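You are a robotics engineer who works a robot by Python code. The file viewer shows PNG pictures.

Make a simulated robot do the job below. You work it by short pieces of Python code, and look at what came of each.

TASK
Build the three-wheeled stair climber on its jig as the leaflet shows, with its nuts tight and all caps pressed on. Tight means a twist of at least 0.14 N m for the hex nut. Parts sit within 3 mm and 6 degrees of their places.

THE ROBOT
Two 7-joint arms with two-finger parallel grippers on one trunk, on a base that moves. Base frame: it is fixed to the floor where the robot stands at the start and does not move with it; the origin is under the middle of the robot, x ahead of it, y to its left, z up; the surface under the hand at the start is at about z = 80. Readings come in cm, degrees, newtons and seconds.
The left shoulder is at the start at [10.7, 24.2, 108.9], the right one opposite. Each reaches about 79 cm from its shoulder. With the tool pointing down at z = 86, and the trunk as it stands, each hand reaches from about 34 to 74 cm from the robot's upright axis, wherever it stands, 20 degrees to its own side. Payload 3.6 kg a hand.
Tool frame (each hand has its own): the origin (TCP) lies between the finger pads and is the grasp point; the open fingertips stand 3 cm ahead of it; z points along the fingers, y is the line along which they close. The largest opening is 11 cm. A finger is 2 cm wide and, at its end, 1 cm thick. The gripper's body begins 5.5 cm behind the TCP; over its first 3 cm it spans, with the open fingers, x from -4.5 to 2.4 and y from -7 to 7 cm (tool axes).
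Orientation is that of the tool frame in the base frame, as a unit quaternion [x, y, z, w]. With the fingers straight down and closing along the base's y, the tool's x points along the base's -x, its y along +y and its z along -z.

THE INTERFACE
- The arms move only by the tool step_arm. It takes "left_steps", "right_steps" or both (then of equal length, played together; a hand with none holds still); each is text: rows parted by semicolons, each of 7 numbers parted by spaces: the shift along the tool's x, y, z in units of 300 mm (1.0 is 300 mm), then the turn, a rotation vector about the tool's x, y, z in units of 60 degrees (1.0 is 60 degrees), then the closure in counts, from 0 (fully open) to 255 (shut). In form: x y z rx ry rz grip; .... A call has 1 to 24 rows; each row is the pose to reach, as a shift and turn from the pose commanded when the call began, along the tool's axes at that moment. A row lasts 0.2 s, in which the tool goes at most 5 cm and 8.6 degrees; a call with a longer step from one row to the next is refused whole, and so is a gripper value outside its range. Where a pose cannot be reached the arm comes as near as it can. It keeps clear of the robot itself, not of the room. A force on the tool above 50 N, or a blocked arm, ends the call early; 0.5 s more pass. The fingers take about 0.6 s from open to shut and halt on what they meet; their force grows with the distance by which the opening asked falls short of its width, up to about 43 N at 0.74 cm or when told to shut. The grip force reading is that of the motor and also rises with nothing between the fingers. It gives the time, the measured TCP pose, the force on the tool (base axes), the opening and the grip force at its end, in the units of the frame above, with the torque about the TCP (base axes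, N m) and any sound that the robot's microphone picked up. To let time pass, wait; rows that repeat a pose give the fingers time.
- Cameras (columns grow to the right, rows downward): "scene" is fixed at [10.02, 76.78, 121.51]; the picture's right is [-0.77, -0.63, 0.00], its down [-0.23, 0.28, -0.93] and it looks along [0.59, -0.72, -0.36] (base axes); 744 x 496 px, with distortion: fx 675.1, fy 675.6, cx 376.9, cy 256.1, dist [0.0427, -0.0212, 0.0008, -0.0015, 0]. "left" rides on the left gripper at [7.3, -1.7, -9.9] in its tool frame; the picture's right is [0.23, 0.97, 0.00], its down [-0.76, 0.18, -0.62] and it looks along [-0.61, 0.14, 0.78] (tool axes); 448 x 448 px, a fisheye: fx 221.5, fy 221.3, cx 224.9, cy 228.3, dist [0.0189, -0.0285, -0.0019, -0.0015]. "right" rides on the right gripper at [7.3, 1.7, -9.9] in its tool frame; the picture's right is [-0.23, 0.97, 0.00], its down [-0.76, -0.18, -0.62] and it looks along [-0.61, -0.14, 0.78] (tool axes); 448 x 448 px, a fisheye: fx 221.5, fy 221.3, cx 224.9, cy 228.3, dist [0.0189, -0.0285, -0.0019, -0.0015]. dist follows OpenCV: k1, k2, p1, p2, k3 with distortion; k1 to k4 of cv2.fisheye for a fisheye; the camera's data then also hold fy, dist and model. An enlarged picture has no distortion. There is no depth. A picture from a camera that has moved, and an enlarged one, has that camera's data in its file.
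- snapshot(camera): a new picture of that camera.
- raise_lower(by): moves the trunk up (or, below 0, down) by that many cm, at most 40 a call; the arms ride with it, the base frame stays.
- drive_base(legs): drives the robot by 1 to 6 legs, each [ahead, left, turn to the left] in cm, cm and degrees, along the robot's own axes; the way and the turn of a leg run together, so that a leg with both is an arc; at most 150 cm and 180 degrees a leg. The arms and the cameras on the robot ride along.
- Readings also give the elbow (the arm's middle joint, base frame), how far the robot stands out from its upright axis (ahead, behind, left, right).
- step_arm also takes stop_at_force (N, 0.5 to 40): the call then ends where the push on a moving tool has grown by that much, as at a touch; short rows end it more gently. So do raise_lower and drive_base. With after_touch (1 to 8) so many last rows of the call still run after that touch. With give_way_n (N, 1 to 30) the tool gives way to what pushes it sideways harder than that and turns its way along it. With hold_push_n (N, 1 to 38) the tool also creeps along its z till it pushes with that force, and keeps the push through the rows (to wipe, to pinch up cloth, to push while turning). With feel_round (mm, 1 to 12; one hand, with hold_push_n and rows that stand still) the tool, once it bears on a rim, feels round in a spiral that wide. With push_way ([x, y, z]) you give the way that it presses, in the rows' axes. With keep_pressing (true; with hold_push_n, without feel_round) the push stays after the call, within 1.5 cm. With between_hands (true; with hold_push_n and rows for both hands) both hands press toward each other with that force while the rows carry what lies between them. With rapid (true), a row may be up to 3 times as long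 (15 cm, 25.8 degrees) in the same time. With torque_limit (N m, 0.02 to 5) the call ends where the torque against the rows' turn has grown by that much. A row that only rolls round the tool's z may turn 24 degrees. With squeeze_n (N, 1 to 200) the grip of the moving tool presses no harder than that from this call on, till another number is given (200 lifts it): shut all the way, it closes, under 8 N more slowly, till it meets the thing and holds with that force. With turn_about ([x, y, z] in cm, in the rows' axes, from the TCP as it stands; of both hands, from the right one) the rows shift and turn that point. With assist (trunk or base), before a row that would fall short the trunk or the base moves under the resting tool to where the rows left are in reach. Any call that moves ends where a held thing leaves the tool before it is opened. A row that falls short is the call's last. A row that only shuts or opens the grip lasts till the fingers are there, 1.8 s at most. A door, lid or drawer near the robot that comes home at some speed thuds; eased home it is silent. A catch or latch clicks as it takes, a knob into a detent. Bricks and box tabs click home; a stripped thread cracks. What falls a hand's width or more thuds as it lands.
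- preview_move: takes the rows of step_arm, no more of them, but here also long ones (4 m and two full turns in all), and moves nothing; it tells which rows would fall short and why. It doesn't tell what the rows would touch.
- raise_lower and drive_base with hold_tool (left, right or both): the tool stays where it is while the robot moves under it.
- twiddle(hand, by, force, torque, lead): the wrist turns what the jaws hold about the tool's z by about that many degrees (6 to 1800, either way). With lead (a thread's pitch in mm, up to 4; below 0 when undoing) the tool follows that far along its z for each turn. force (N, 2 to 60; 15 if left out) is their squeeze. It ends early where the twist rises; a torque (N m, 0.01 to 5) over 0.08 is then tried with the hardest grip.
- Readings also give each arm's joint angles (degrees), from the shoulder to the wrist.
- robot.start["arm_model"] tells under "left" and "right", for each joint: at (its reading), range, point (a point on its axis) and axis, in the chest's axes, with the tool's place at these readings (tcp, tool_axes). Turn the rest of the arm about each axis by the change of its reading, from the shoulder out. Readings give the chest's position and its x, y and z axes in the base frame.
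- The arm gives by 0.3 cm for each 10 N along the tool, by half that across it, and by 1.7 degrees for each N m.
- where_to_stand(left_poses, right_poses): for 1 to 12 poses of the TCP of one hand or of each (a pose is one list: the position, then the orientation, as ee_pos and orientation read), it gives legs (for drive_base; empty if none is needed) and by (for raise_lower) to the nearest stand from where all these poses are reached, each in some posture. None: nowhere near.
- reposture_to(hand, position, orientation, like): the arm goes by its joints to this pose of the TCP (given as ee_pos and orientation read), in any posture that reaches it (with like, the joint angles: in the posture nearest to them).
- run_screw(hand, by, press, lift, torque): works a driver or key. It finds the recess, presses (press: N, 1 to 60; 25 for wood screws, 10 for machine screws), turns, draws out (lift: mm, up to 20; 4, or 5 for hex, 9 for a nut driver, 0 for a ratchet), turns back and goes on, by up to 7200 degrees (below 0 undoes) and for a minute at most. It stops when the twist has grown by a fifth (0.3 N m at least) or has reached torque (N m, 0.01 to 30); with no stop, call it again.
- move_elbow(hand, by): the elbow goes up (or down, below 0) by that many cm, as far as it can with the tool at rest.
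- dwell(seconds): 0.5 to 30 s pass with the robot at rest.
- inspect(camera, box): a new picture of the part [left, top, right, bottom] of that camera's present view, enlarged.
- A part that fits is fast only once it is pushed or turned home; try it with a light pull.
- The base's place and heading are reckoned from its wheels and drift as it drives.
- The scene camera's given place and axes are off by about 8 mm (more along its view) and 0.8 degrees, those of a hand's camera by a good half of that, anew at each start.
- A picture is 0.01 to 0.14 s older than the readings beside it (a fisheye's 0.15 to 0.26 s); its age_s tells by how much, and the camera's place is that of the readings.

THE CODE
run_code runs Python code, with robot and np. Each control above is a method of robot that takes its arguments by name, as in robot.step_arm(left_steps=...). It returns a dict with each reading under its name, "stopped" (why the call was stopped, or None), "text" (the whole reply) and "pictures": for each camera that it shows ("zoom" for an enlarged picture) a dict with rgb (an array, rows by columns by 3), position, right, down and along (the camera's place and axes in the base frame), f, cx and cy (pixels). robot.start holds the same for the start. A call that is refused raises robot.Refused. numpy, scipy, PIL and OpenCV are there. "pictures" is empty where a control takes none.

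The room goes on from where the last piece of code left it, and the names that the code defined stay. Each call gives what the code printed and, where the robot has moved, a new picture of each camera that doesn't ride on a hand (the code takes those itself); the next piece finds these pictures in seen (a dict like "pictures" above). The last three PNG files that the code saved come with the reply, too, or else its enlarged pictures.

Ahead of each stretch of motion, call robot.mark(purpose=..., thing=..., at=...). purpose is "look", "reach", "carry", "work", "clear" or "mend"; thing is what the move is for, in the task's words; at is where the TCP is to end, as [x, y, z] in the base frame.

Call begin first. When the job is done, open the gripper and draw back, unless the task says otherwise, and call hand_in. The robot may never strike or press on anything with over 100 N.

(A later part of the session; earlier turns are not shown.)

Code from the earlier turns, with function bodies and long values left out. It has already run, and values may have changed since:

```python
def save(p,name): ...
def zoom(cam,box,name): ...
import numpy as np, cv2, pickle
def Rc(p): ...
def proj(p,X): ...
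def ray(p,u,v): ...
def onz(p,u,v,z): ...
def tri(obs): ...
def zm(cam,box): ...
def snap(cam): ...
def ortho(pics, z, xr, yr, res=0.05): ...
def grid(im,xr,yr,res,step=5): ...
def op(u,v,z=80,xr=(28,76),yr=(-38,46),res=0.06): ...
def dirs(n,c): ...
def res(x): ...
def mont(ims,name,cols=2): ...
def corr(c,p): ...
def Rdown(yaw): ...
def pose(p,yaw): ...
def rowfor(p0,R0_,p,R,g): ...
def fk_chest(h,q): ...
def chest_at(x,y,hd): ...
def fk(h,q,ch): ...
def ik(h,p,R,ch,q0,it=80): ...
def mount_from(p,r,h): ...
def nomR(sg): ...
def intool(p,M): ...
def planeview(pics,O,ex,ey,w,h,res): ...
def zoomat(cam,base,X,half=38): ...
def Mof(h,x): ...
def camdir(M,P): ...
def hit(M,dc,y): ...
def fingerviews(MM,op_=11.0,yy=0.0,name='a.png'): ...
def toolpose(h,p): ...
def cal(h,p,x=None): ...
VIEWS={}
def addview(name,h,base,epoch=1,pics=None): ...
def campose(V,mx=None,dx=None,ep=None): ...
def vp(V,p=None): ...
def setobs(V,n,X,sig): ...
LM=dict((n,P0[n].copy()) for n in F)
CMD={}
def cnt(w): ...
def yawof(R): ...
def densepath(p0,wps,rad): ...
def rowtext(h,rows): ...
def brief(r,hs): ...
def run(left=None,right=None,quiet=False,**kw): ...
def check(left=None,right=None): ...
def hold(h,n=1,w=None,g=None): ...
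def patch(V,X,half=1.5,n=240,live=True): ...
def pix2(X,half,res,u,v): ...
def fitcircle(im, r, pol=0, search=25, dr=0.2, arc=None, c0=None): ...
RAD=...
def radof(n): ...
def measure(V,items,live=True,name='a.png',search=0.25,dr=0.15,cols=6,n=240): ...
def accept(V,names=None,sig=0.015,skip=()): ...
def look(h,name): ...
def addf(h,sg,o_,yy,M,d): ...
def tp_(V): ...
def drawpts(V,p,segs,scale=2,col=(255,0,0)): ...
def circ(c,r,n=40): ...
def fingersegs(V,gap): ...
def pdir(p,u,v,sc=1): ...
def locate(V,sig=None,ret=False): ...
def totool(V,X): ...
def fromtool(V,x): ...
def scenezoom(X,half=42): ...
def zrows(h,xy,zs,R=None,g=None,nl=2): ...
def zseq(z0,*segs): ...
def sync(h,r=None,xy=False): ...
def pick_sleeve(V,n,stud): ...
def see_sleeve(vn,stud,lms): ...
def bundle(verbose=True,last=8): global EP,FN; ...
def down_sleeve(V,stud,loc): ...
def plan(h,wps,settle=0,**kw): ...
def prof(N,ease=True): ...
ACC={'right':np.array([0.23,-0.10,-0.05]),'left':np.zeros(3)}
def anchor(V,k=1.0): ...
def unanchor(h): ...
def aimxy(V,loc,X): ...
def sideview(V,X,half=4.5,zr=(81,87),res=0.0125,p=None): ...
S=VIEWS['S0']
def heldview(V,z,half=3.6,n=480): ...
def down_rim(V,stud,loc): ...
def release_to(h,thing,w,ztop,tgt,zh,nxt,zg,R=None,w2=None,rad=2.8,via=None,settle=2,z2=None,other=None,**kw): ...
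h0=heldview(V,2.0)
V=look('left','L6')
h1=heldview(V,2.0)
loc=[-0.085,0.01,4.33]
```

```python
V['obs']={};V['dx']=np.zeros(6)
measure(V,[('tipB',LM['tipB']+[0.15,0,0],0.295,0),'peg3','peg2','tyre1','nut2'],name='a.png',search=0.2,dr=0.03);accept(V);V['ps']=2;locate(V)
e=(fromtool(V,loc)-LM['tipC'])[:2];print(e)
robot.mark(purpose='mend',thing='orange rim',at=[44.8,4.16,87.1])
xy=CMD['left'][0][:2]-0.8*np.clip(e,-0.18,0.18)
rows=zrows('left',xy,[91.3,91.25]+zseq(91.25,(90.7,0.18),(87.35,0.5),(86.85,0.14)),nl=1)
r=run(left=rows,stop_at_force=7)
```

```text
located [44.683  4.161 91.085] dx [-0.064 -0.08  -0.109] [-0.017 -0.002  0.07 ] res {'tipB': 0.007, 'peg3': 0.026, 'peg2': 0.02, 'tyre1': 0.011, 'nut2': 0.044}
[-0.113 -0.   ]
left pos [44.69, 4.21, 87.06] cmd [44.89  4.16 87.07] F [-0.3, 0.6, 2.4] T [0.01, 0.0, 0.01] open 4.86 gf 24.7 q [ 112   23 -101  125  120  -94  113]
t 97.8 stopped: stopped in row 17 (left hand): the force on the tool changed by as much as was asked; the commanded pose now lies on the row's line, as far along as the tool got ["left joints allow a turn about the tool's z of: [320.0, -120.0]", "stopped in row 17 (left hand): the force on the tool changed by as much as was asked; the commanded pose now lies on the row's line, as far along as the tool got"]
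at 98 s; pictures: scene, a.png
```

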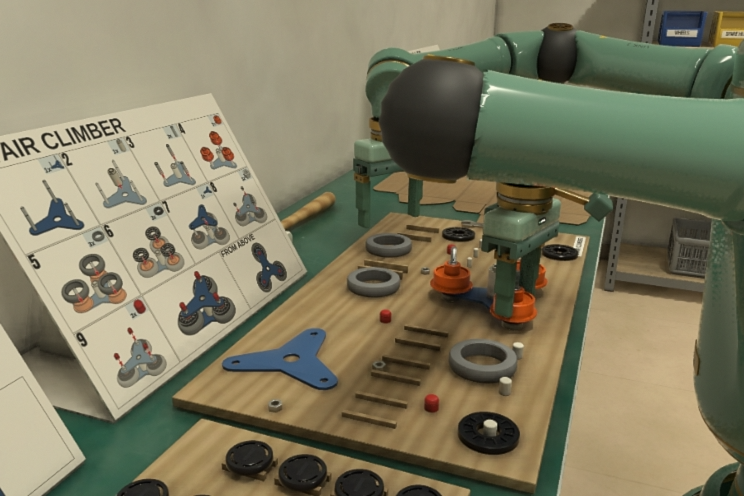

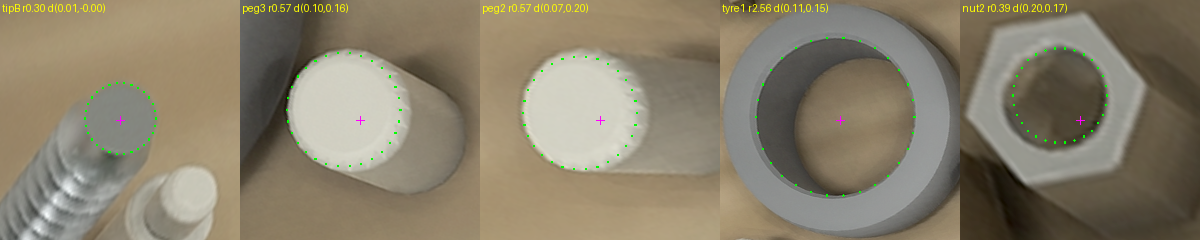

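```python
RAD.update({'peg':(0.61,0),'nut':(0.43,1),'tip':(0.295,0),'tyre':(2.54,0),'blk':(1.15,0),'rim':(0.685,1),'hub':(0.61,1),'tp_c':(0.94,0),'tp_':(0.445,0)})
VIEWS['L6']['off']=True
unanchor('left')
p=CMD['left'][0];T1=LM['tyre1'];T3=LM['tyre3']
robot.mark(purpose='clear',thing='orange rim',at=[p[0],p[1],95])
run(left=hold('left',1,w=6.6),quiet=True)
rl=plan('left',[[p[0],p[1],95],[T1[0],T1[1],95],[T1[0],T1[1],89.5]],R=17,w=9.0,rad=2.6,rs=(0.25,0.85),gs=(0.3,0.85),v=3,settle=2)
anchor(VIEWS['R18'],0.5)
rr=plan('right',[[T3[0],T3[1],84.85]],v=1.5)
robot.mark(purpose='reach',thing='tyre',at=[T3[0],T3[1],84.85])
r=run(left=rl,right=rr)
r=run(right=hold('right',2,g=255),squeeze_n=30)
V=look('right','R19');m=measure(V,['tyre3'],name='a.png',search=0.35,n=400);RT=totool(V,m['tyre3']);ZB=V['t'][2]-81.46;print(RT,ZB);h0=heldview(V,2.0,4.6)
W=look('left','L7');measure(W,['tyre1','peg1','peg2','peg3','tipC','nut2'],name='b.png',search=0.3,dr=0.08)
save(scenezoom([49.5,0,85],50),'c.png')
```

```text
left pos [42.55, 15.67, 89.65] cmd [42.51 15.55 89.5 ] F [-0.1, 0.2, -0.5] T [0.03, 0.05, 0.01] open 8.97 gf 0.0 q [ 119   47 -104  134  124  -97  114]
right pos [73.47, -7.26, 85.0] cmd [73.45 -7.18 84.85] F [-0.2, 0.0, -0.2] T [0.02, -0.02, -0.04] open 8.98 gf 0.1 q [ 108   23 -104   73 -111   94 -127]
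t 101.1 stopped: None ["left joints allow a turn about the tool's z of: [330.0, -80.0]", "right joints allow a turn about the tool's z of: [320.0, -40.0]"]
right pos [73.5, -7.28, 85.05] cmd [73.45 -7.18 84.85] F [-1.4, -1.2, 2.0] T [0.01, 0.0, -0.01] open 7.47 gf 25.7 q [ 108   23 -104   73 -111   94 -128]
t 102.3 stopped: None ["right joints allow a turn about the tool's z of: [320.0, -40.0]"]
R19 tool [73.403 -7.263 84.97 ] minus cmd [-0.045 -0.084  0.12 ] rot err [0.026 0.082 0.267]
[-0.067  0.005  1.82 ] 3.5104103220981955
L7 tool [42.544 15.605 89.659] minus cmd [0.031 0.059 0.159] rot err [ 0.016 -0.121 -0.022]
at 102 s; pictures: scene, a.png, b.png, c.png
```

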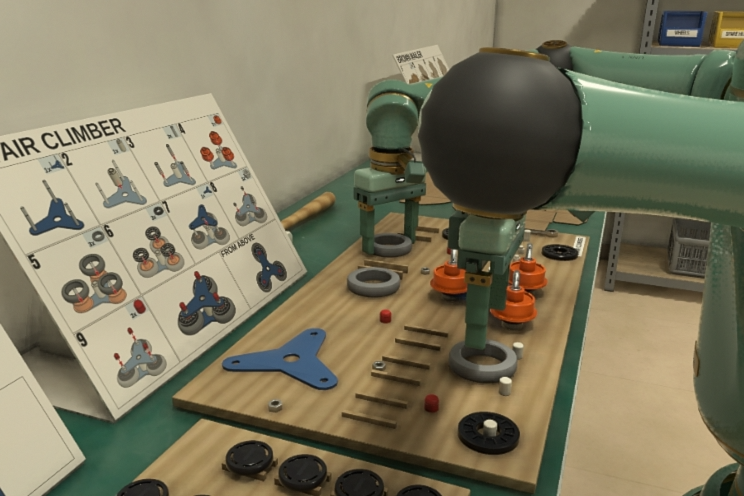

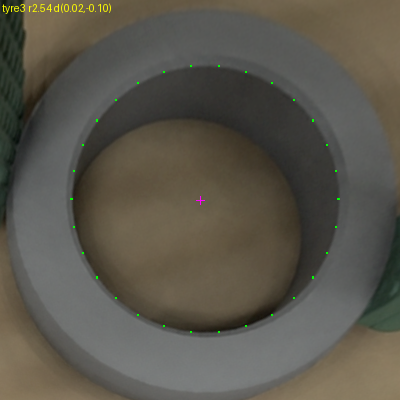

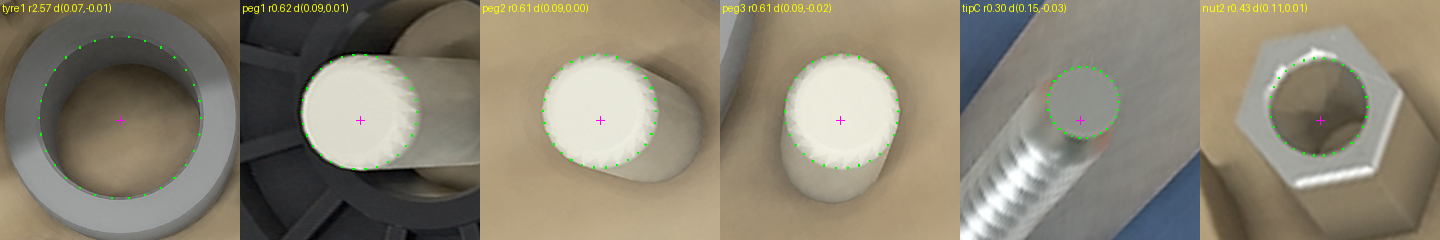

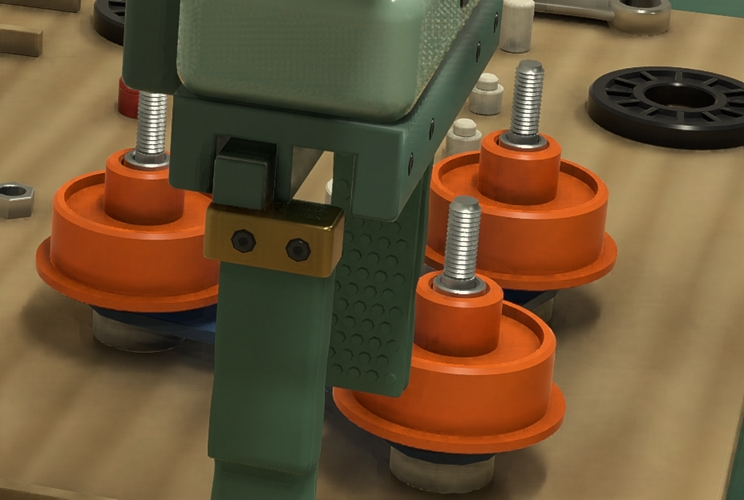

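```python
accept(W);locate(W)
unanchor('right');p=CMD['right'][0];B_=LM['tipB']
robot.mark(purpose='carry',thing='tyre',at=[B_[0],B_[1],87.15])
rows=plan('right',[[p[0],p[1],92],[B_[0]+5,B_[1],95.5],[B_[0],B_[1],95.5],[B_[0],B_[1],90.2]],R=32,rs=(0.08,0.8),rad=4,settle=2);check(right=rows)
r=run(right=rows)
def see_ring(h,vn,stud,lms,ring,ztop):
    V=look(h,vn)
    measure(V,[stud]+lms,name=None,search=0.3,dr=0.06);ims=V['ims'];keep=V['last']
    m=measure(V,[('ring',fromtool(V,[0,0,ztop]),ring,0)],name=None,search=0.35,dr=0.04);mont(ims+V['ims'],'a.png',6)
    V['last']=keep;print('ring in tool',totool(V,m['ring']),'stud in tool',totool(V,keep[stud]))
    return V,totool(V,m['ring'])
V,RT2=see_ring('right','R20','tipB',['tipC',('hubtop',LM['hubtop'],0.61,1),'peg3','blk2'],2.54,RT[2])
h1=heldview(V,2.0,4.6);mont([h0,h1],'b.png',2)
```

```text
located [42.459 15.609 89.632] dx [-0.085  0.004 -0.027] [ 0.036  0.007 -0.022] res {'tyre1': 0.024, 'peg1': 0.005, 'peg2': 0.006, 'peg3': 0.009, 'tipC': 0.023, 'nut2': 0.008}
every row is in reach
right pos [48.08, -6.03, 90.25] cmd [48.3  -6.01 90.2 ] F [0.3, 0.2, 0.1] T [0.0, -0.01, -0.01] open 7.47 gf 25.5 q [ 118   23 -100  125 -112   95 -123]
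t 105.2 stopped: None ["right joints allow a turn about the tool's z of: [330.0, -50.0]"]
R20 tool [48.021 -5.991 90.192] minus cmd [-0.277  0.024 -0.008] rot err [-0.028 -0.174  0.025]
ring in tool [-0.053 -0.005  1.82 ] stud in tool [-0.079 -0.089  1.202]
at 105 s; pictures: scene, a.png, b.png
```

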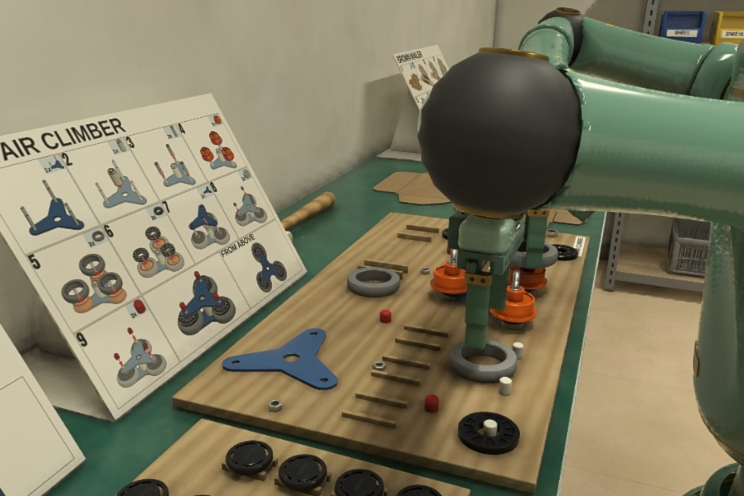

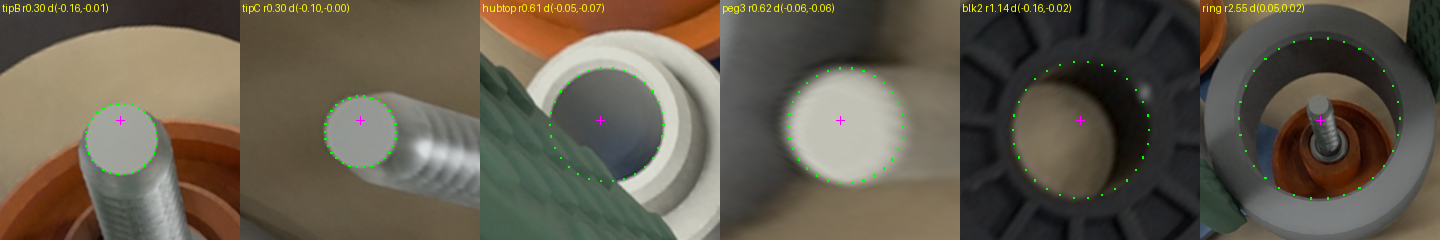

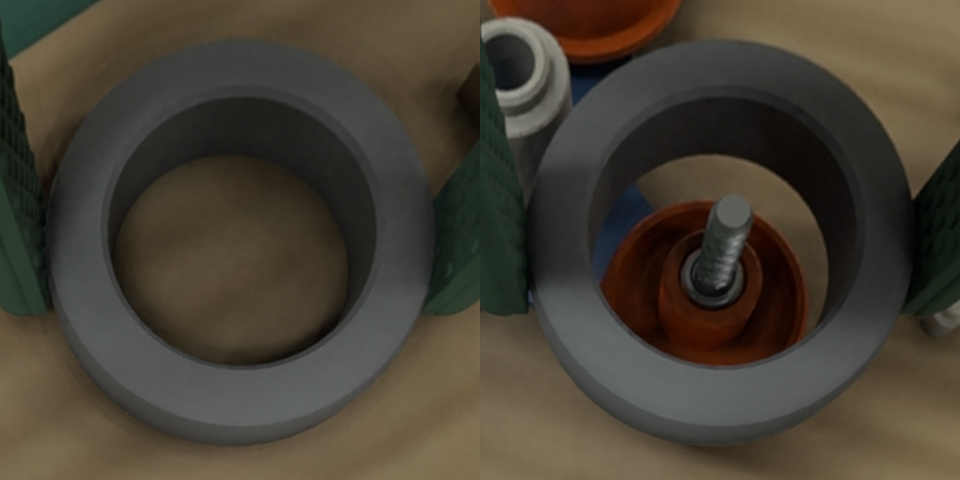

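```python
accept(V,skip=('hubtop',));locate(V)
def down_tyre(V,stud,loc,F=12):
    h=V['h'];anchor(V,0.75);xy=aimxy(V,loc,LM[stud]);print('shift',xy-CMD[h][0][:2])
    zp=LM['base_c'][2]+0.06;zt=zp+2.7+loc[2];zs=zp+0.9+loc[2]
    rows=zrows(h,xy,zseq(CMD[h][0][2],(zt+0.2,0.45),(zt-0.4,0.2),(zs+0.2,0.35),(zs-0.4,0.15)));print('rim top at',zt,'seat',zs,len(rows))
    return run(**{h:rows},stop_at_force=F)
r=down_tyre(V,'tipB',[RT2[0],RT2[1],3.51])
```

```text
located [48.136 -5.987 90.217] dx [0.115 0.004 0.025] [0.047 0.012 0.121] res {'tipB': 0.023, 'tipC': 0.021, 'peg3': 0.02, 'blk2': 0.01}
shift [ 0.064 -0.046]
rim top at 88.99156421358661 seat 87.19156421358662 14
right pos [48.25, -6.09, 87.18] cmd [48.24 -6.04 86.79] F [0.3, -1.5, 7.1] T [0.01, 0.04, -0.02] open 7.47 gf 25.5 q [ 114   23 -103  125 -116   93 -122]
t 108.2 stopped: None ["right joints allow a turn about the tool's z of: [330.0, -50.0]"]
at 108 s; pictures: scene
```

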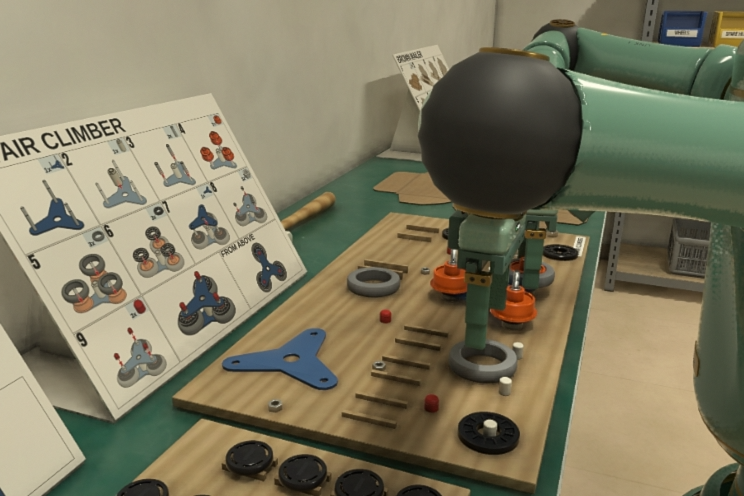

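```python
V=look('right','R21');h1=heldview(V,1.8,4.6,600)
mont([h1,scenezoom(LM['tipB']-[0,0,4])],'a.png',2)
```

```text
R21 tool [48.201 -6.042 87.177] minus cmd [-0.039 -0.002  0.386] rot err [ 0.005 -0.067 -0.036]
at 108 s; pictures: a.png
```

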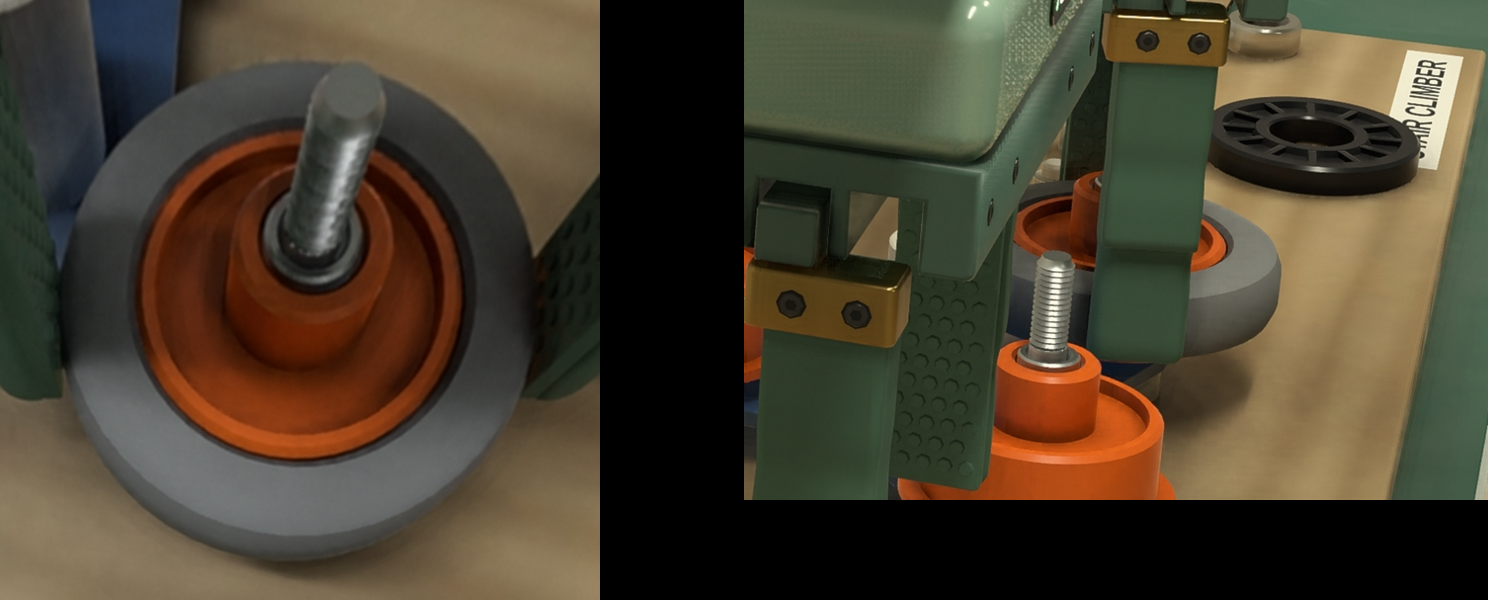

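```python
unanchor('right');p=CMD['right'][0];K2=LM['blk2'];T1=LM['tyre1']
robot.mark(purpose='clear',thing='tyre',at=[p[0],p[1],95])
run(right=hold('right',1,w=8.8),quiet=True)
rr=plan('right',[[p[0],p[1],95],[K2[0],K2[1],94],[K2[0],K2[1],88]],R=17,w=7.2,rad=2.6,rs=(0.25,0.85),gs=(0.35,0.85),settle=1)
anchor(VIEWS['L7'],0.4)
rl=plan('left',[[T1[0],T1[1],84.8]],v=1.5)
robot.mark(purpose='reach',thing='tyre',at=[T1[0],T1[1],84.8])
r=run(left=rl,right=rr)
r=run(left=hold('left',2,g=255),squeeze_n=30)
V=look('left','L8');measure(V,['peg1','peg2'],name=None,dr=0.05);accept(V);locate(V)
m=measure(V,['tyre1'],name=None,search=0.35,dr=0.04);RT=totool(V,m['tyre1']);ZB=tp_(V)[0][2]-81.46;print(RT,ZB);h0=heldview(V,2.0,4.6)
unanchor('left');p=CMD['left'][0];C_=LM['tipC']
robot.mark(purpose='carry',thing='tyre',at=[C_[0],C_[1],87.15])
r=run(left=plan('left',[[p[0],p[1],95.3],[C_[0],C_[1],95.3],[C_[0],C_[1],90.2]],R=0,rs=(0.15,0.8),rad=3,v=3.2,settle=2))
V,RT2=see_ring('left','L9','tipC',['tipB','peg3','peg2','nut2'],2.54,RT[2])
h1=heldview(V,2.0,4.6);mont([h0,h1],'b.png',2)
```

```text
left pos [42.44, 15.39, 85.06] cmd [42.51 15.55 84.8 ] F [0.2, 0.2, -0.6] T [-0.02, -0.01, 0.01] open 8.97 gf 0.2 q [ 112   46 -107  133  114  -93  115]
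right pos [51.12, -23.75, 88.26] cmd [ 51.14 -23.71  88.  ] F [0.0, -0.6, 0.4] T [0.0, 0.0, 0.01] open 7.25 gf 0.1 q [ 120   63 -108  143 -120   98 -131]
t 112.3 stopped: None ["left joints allow a turn about the tool's z of: [320.0, -60.0]", "right joints allow a turn about the tool's z of: [340.0, -40.0]"]
left pos [42.39, 15.39, 85.08] cmd [42.51 15.55 84.8 ] F [-0.9, -0.5, 1.0] T [-0.03, -0.03, 0.04] open 7.42 gf 26.0 q [ 112   46 -107  133  114  -94  115]
t 113.7 stopped: None ["left joints allow a turn about the tool's z of: [320.0, -60.0]"]
L8 tool [42.335 15.38  85.06 ] minus cmd [-0.177 -0.166  0.26 ] rot err [ 0.004 -0.051 -0.002]
located [42.353 15.387 85.01 ] dx [ 0.018  0.007 -0.05 ] [-0.03  -0.018 -0.023] res {'peg1': 0.019, 'peg2': 0.014}
[-0.172 -0.002  1.871] 3.5502061941004257
left pos [44.58, 4.08, 90.37] cmd [44.89  4.16 90.2 ] F [0.4, 0.0, -0.9] T [-0.02, 0.03, 0.02] open 7.42 gf 25.7 q [ 117   23 -100  125  125  -94  112]
t 116.4 stopped: None ["left joints allow a turn about the tool's z of: [320.0, -120.0]"]
L9 tool [44.654  4.144 90.409] minus cmd [-0.234 -0.014  0.209] rot err [-0.084  0.002  0.185]
ring in tool [-0.19  -0.001  1.871] stud in tool [-0.261  0.036  1.433]
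at 116 s; pictures: scene, a.png, b.png
```

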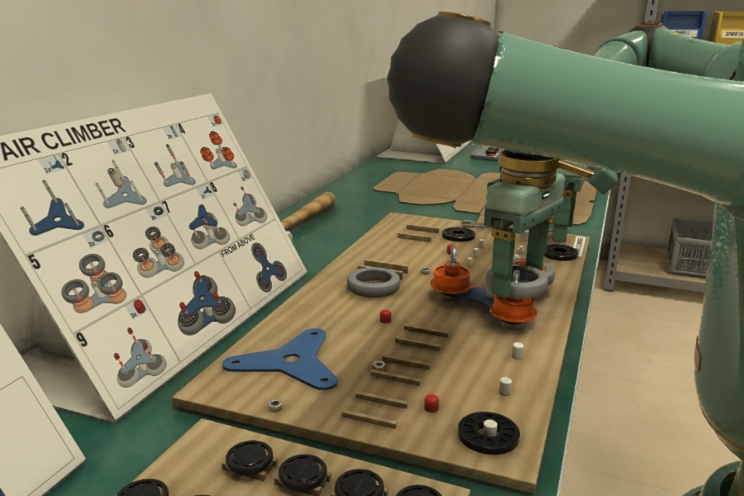

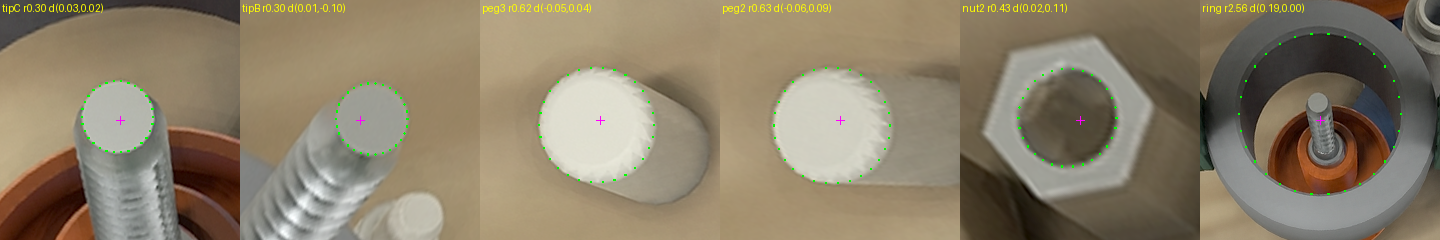

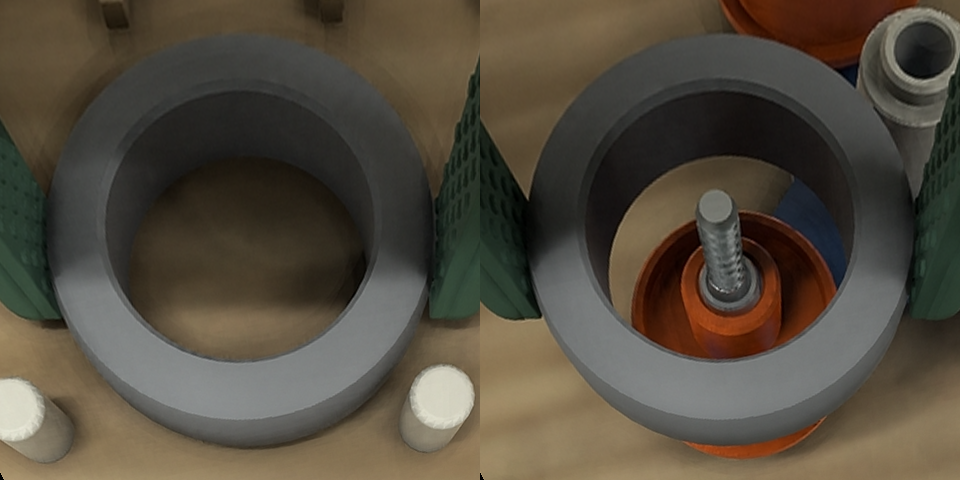

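```python
accept(V);locate(V)
def down_tyre(V,stud,loc,F=12,k=0.9):
    h=V['h'];anchor(V,k);xy=aimxy(V,loc,LM[stud]);print('shift',xy-CMD[h][0][:2])
    zp=LM['base_c'][2]+0.06;zt=zp+2.7+loc[2];zs=zp+0.9+loc[2]
    rows=zrows(h,xy,zseq(CMD[h][0][2],(zt+0.2,0.45),(zt-0.4,0.2),(zs+0.2,0.35),(zs-0.35,0.15)));print('rim top at',zt,'seat',zs,len(rows))
    r=run(**{h:rows},stop_at_force=F)
    W=look(h,'tmp');mont([heldview(W,1.8,4.6,500),scenezoom(LM[stud]-[0,0,4])],'a.png',2);return r
r=down_tyre(V,'tipC',[RT2[0],RT2[1],3.55],k=1)
```

```text
located [44.72   4.152 90.315] dx [ 0.066  0.008 -0.094] [-0.011 -0.011  0.022] res {'tipC': 0.027, 'tipB': 0.021, 'peg3': 0.009, 'peg2': 0.003, 'nut2': 0.006}
shift [-0.023  0.012]
rim top at 89.0315642135866 seat 87.23156421358661 14
left pos [44.74, 4.0, 87.25] cmd [44.7   4.16 86.88] F [0.3, 2.0, 4.1] T [0.01, -0.04, 0.03] open 7.42 gf 25.9 q [ 113   22 -103  124  118  -92  112]
t 119.4 stopped: None ["left joints allow a turn about the tool's z of: [320.0, -120.0]"]
tmp tool [44.771  4.061 87.171] minus cmd [ 0.074 -0.103  0.289] rot err [-0.097 -0.115  0.311]
at 119 s; pictures: scene, a.png
```

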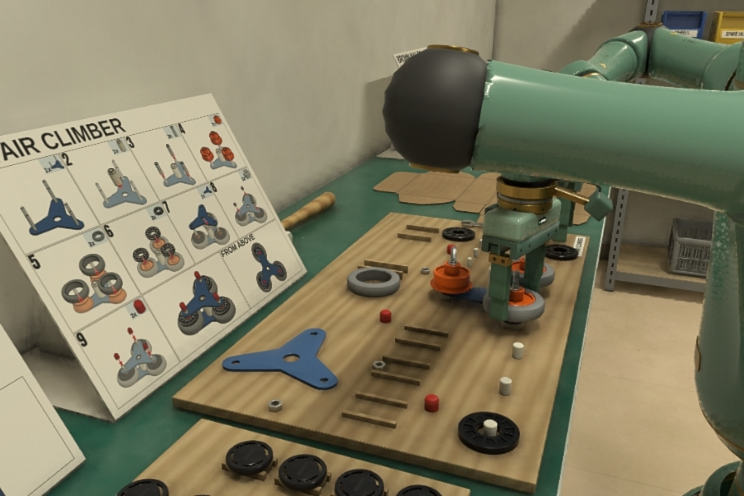

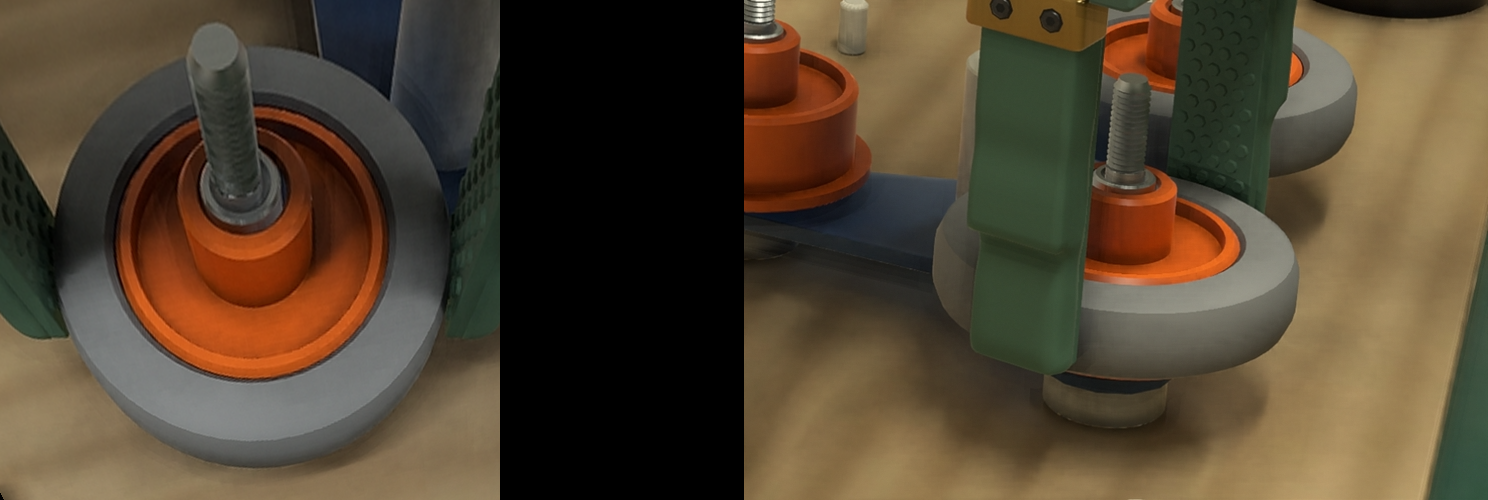

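```python
def unanchor(h,keep=0.0):
    CMD[h]=(CMD[h][0]-ACC[h]*(1-keep),CMD[h][1]);ACC[h]=np.zeros(3)
unanchor('left',0.6)
X=LM['tyre2']
r=release_to('left','tyre',8.8,95,X,88.3,'tyre',84.85,R=-40,w2=9.0,z2=94.5)
V=look('left','L10')
measure(V,['tyre2','tipA','nut3','nut2','tp_2','tp_3'],name='a.png',search=0.3,dr=0.05)
t,R_=tp_(V);segs=[]
for sg in(-1,1):
    P=np.array([[-1,4.5,0],[-1,5.8,0],[1,5.8,0],[1,4.5,0],[-1,4.5,0]],float)*[1,sg,1];Q=t+P@R_.T;Q[:,2]=82.3;segs.append(Q)
drawpts(V,V['base'],segs).save('b.png')
```

```text
left pos [65.75, 6.25, 88.47] cmd [65.78  6.29 88.3 ] F [-0.5, -0.4, 0.1] T [-0.01, 0.02, 0.02] open 8.96 gf 0.0 q [ 102    6  -89   68  123 -110   39]
t 123.3 stopped: None ["left joints allow a turn about the tool's z of: [230.0, -160.0]"]
L10 tool [65.722  6.315 88.418] minus cmd [-0.055  0.029  0.118] rot err [-0.008  0.328  0.021]
at 123 s; pictures: scene, a.png, b.png
```

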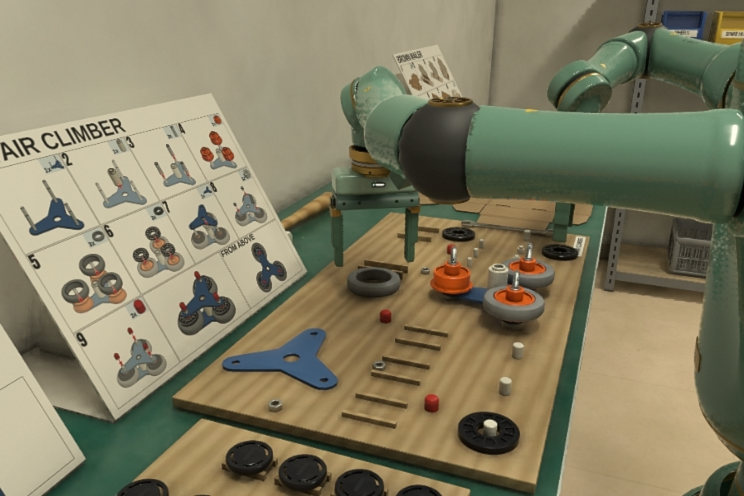

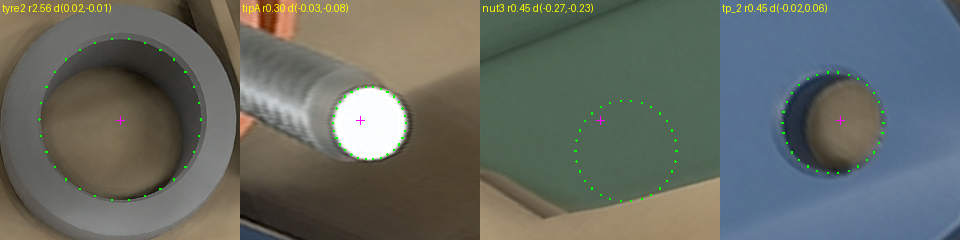

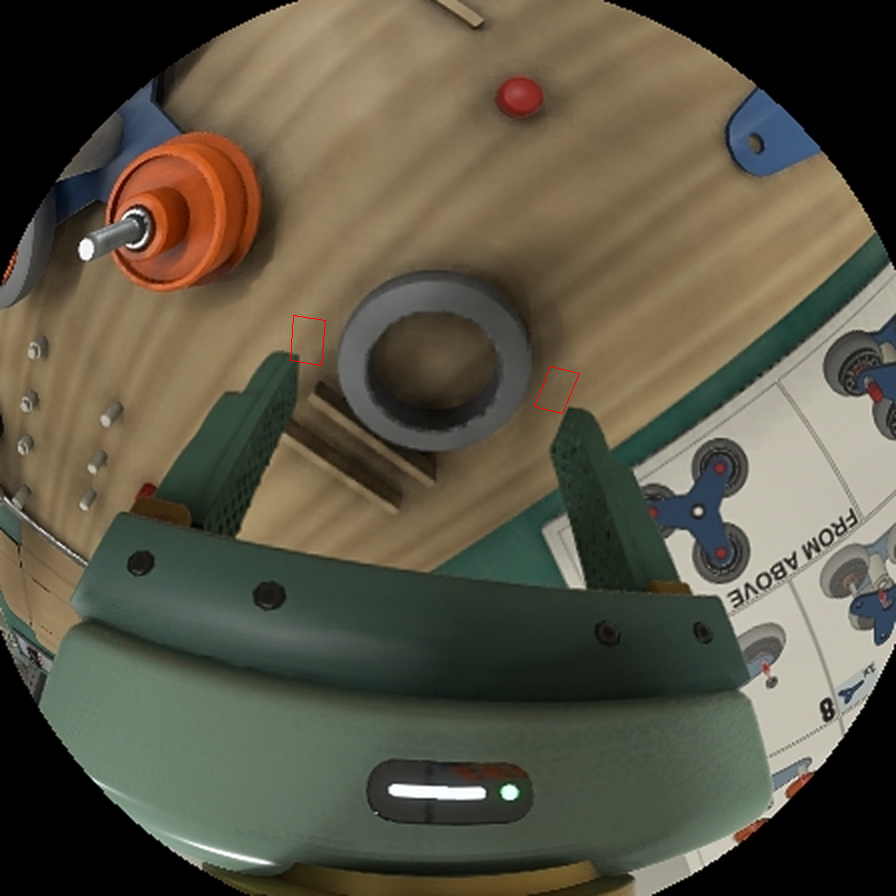

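```python
accept(V,skip=('nut3',));locate(V);anchor(V,0.7)
X=LM['tyre2']
run(left=plan('left',[[X[0],X[1],84.85]],v=1.6),quiet=True)
r=run(left=hold('left',2,g=255),squeeze_n=30)
V=look('left','L11');measure(V,['tp_2'],name=None,dr=0.05);accept(V,sig=0.03)
m=measure(V,['tyre2'],name=None,search=0.35,dr=0.04);RT=totool(V,m['tyre2']);ZB=tp_(V)[0][2]-81.46;print(RT,ZB);h0=heldview(V,2.0,4.6)
unanchor('left',0.5);p=CMD['left'][0];A_=LM['tipA']
robot.mark(purpose='carry',thing='tyre',at=[A_[0],A_[1],87.15])
r=run(left=plan('left',[[p[0],p[1],95.3],[A_[0],A_[1],95.3],[A_[0],A_[1],90.2]],R=5,rs=(0.12,0.85),rad=3,v=3.2,settle=2))
V,RT2=see_ring('left','L12','tipA',['tipB','tipC',('hubtop',LM['hubtop'],0.61,1),'nut2'],2.54,RT[2])
h1=heldview(V,2.0,4.6);mont([h0,h1],'b.png',2)
```

```text
located [65.731  6.311 88.357] dx [ 0.009 -0.003 -0.06 ] [-0.025 -0.033 -0.062] res {'tyre2': 0.002, 'tipA': 0.011, 'tp_2': 0.01}
left pos [65.69, 6.23, 84.99] cmd [65.78  6.29 84.85] F [0.4, 0.6, -0.5] T [-0.01, -0.04, 0.0] open 7.44 gf 25.5 q [  98    6  -89   67  118 -106   37]
t 125.8 stopped: None ["left joints allow a turn about the tool's z of: [220.0, -160.0]"]
L11 tool [65.74   6.261 84.993] minus cmd [-0.037 -0.024  0.143] rot err [-0.269 -0.012  0.032]
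[-0.132 -0.001  1.894] 3.5333455894131873
left pos [55.51, 1.85, 90.28] cmd [55.4   2.03 90.2 ] F [0.5, -0.5, -0.4] T [-0.04, 0.01, 0.01] open 7.44 gf 25.5 q [ 113   12 -100   97  128  -98  101]
t 128.5 stopped: None ["left joints allow a turn about the tool's z of: [310.0, -110.0]"]
L12 tool [55.636  1.863 90.299] minus cmd [ 0.233 -0.163  0.099] rot err [ 0.1    0.074 -0.169]
ring in tool [-0.136  0.012  1.894] stud in tool [0.075 0.023 1.315]
at 129 s; pictures: scene, a.png, b.png
```

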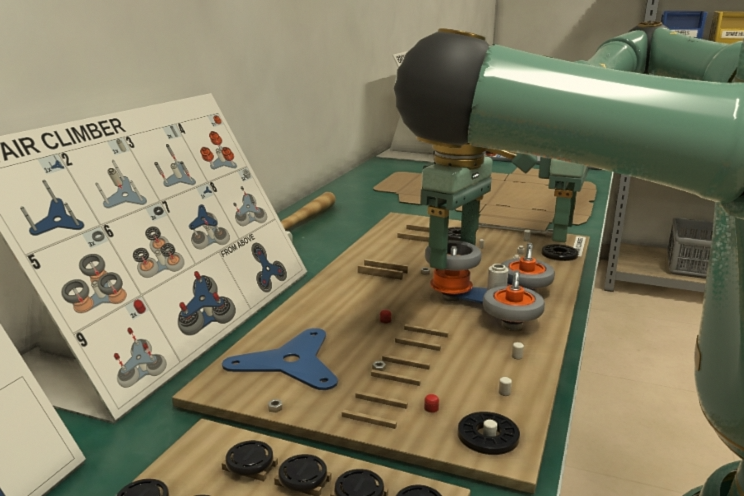

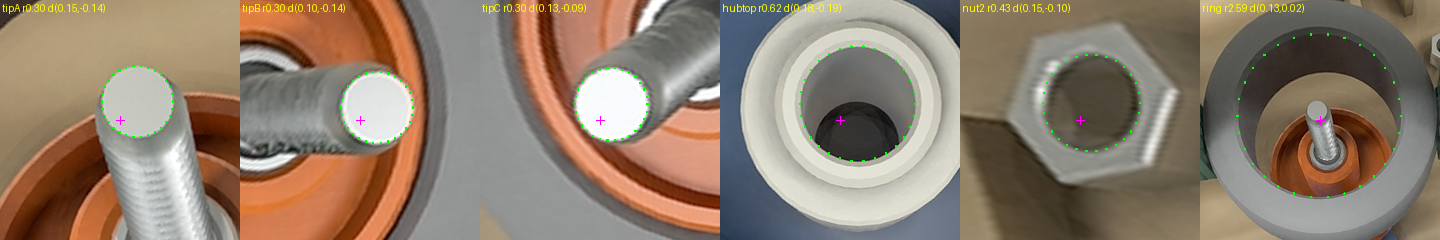

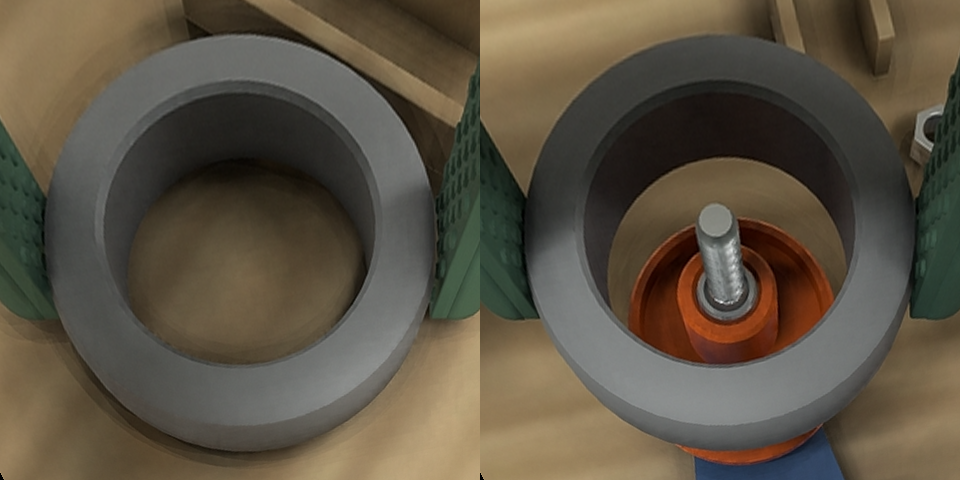

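```python
accept(V,skip=('hubtop',));locate(V)
r=down_tyre(V,'tipA',[-0.09,0.0,3.5],k=0.7)
```

```text
located [55.514  1.99  90.271] dx [-0.123  0.127 -0.028] [0.019 0.001 0.063] res {'tipA': 0.024, 'tipB': 0.012, 'tipC': 0.018, 'nut2': 0.002}
shift [-0.162  0.01 ]
rim top at 88.98156421358661 seat 87.18156421358661 14
left pos [55.46, 1.92, 87.1] cmd [55.32  2.01 86.83] F [1.0, 0.5, 4.8] T [-0.02, 0.14, 0.0] open 7.43 gf 25.2 q [ 110   12 -101   97  123  -95  100]
t 131.6 stopped: None ["left joints allow a turn about the tool's z of: [310.0, -110.0]"]
tmp tool [55.386  1.938 87.122] minus cmd [ 0.067 -0.073  0.291] rot err [ 0.034  0.371 -0.149]
at 132 s; pictures: scene, a.png
```

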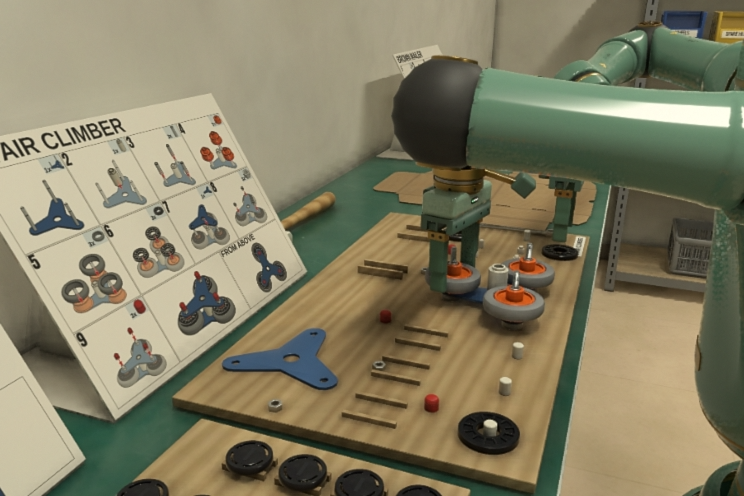

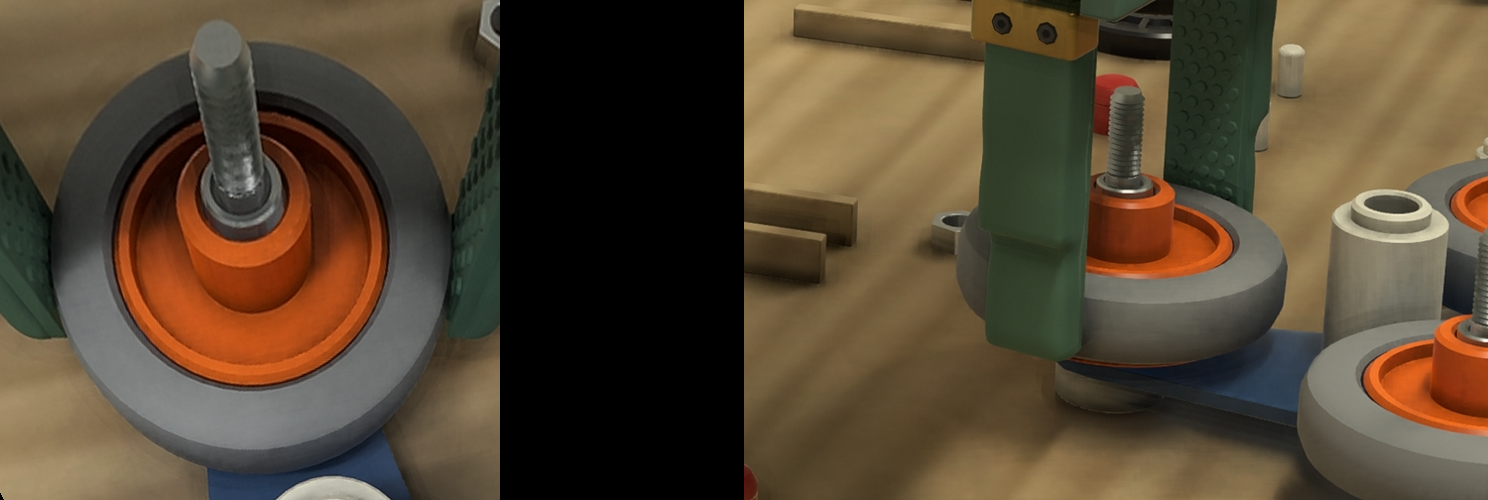

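```python
unanchor('left',0.3)
X=LM['blk1']
r=release_to('left','tyre',8.8,95,X,88.3,'black cap',84.65,R=17,w2=7.2,z2=94)
W=look('left','L13');measure(W,['blk1','peg1','peg2','peg3','nut2'],name='b.png',search=0.3,dr=0.05)
V=look('right','R22');measure(V,['blk2','tipB','sp1','sp2','sp3'],name='a.png',search=0.3,dr=0.05)
save(scenezoom([49.5,0,85],50),'c.png')
```

```text
left pos [35.59, 26.32, 88.32] cmd [35.6  26.26 88.3 ] F [0.1, -0.7, -0.2] T [-0.01, 0.02, 0.04] open 7.21 gf 0.0 q [ 116   76 -107  141  119 -101   96]
t 135.8 stopped: None ["left joints allow a turn about the tool's z of: [270.0, -80.0]"]
L13 tool [35.648 26.318 88.383] minus cmd [0.048 0.057 0.083] rot err [-0.034 -0.035 -0.076]
R22 tool [ 51.078 -23.705  88.197] minus cmd [-0.058  0.008  0.197] rot err [-0.004  0.032  0.253]
at 136 s; pictures: scene, b.png, a.png, c.png
```

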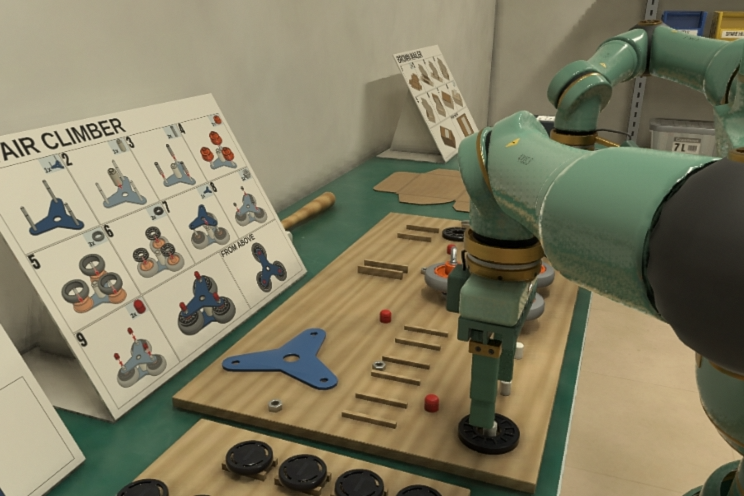

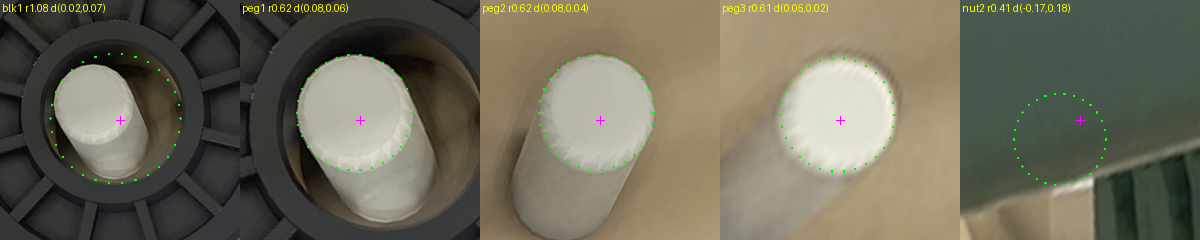

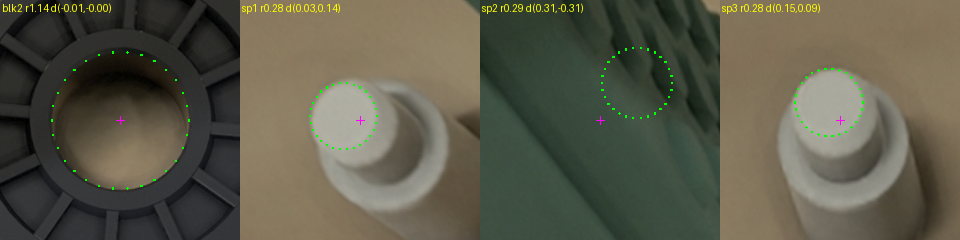

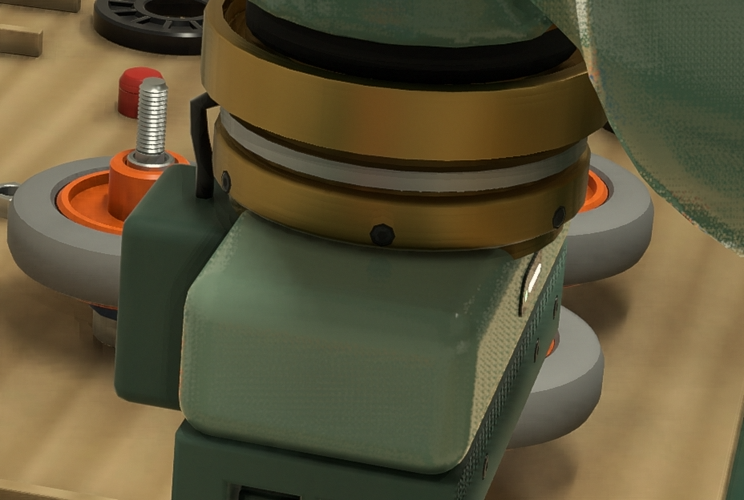

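```python
accept(VIEWS['R22'],['blk2'])
V=W;accept(V,['peg1','peg2','peg3']);locate(V);print(LM['blk2'],LM['blk3'],LM['blk1'])
X=np.r_[LM['blk1'][:2],82.25]
m=measure(V,[('in',X,1.16,0,(200,340)),('ring',X,1.5,0),('rib',X,2.4,0),('out',X-[0,0,0.05],2.9,1,(150,390))],name='a.png',search=0.25,dr=0.04,n=360)
print(m)
```

```text
located [35.595 26.274 88.354] dx [-0.054 -0.044 -0.029] [-0.021  0.007  0.026] res {'peg1': 0.011, 'peg2': 0.01, 'peg3': 0.011}
[ 51.136 -23.713  82.285] [ 68.412 -20.517  82.266] [35.6   26.261 82.092]
{'in': array([35.4  , 26.253, 82.25 ]), 'ring': array([35.604, 26.302, 82.25 ]), 'rib': array([35.6  , 26.301, 82.25 ]), 'out': array([35.565, 26.285, 82.2  ])}
at 136 s; pictures: a.png
```

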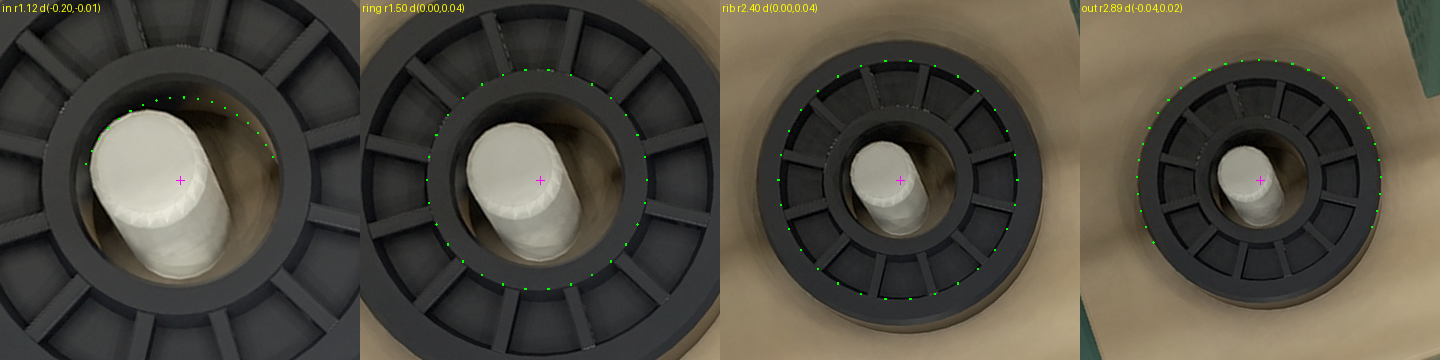

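```python
X=m['rib'];LM['blk1t']=X.copy();anchor(V,1.0)
robot.mark(purpose='reach',thing='black cap',at=[X[0],X[1],84.6])
r=run(left=plan('left',[[X[0]+0.05,X[1]+0.03,84.54]],v=1.5))
r=run(left=hold('left',2,g=255),squeeze_n=43)
V=look('left','L14');measure(V,['peg1','peg2','peg3'],name=None,dr=0.05);ims=V['ims'];accept(V);locate(V)
m=measure(V,[('rib',X,2.4,0)],name=None,search=0.3,dr=0.04);mont(ims+V['ims'],'a.png',4);RT=totool(V,m['rib']);ZB=tp_(V)[0][2]-81.46;print(RT,ZB);h0=heldview(V,RT[2],3.6)
mont([h0,sideview(S,X,zr=(79.5,85.5))],'b.png',2)
```

```text
left pos [35.59, 26.28, 84.53] cmd [35.65 26.33 84.54] F [-0.1, -0.4, 0.1] T [-0.01, 0.0, 0.03] open 7.21 gf 0.1 q [ 109   75 -109  140  109  -96   94]
t 137.1 stopped: None ["left joints allow a turn about the tool's z of: [270.0, -80.0]"]
left pos [35.75, 26.22, 84.53] cmd [35.65 26.33 84.54] F [0.1, 0.3, 0.3] T [-0.01, 0.0, -0.01] open 5.65 gf 42.5 q [ 109   75 -109  140  109  -96   94]
t 138.4 stopped: None ["left joints allow a turn about the tool's z of: [270.0, -80.0]"]
L14 tool [35.668 26.228 84.547] minus cmd [ 0.018 -0.103  0.007] rot err [-0.126  0.084  0.051]
located [35.625 26.245 84.495] dx [-0.043  0.017 -0.052] [ 0.044  0.016 -0.04 ] res {'peg1': 0.011, 'peg2': 0.015, 'peg3': 0.006}
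[-0.04  -0.006  2.245] 3.034853659166629
at 138 s; pictures: scene, a.png, b.png
```

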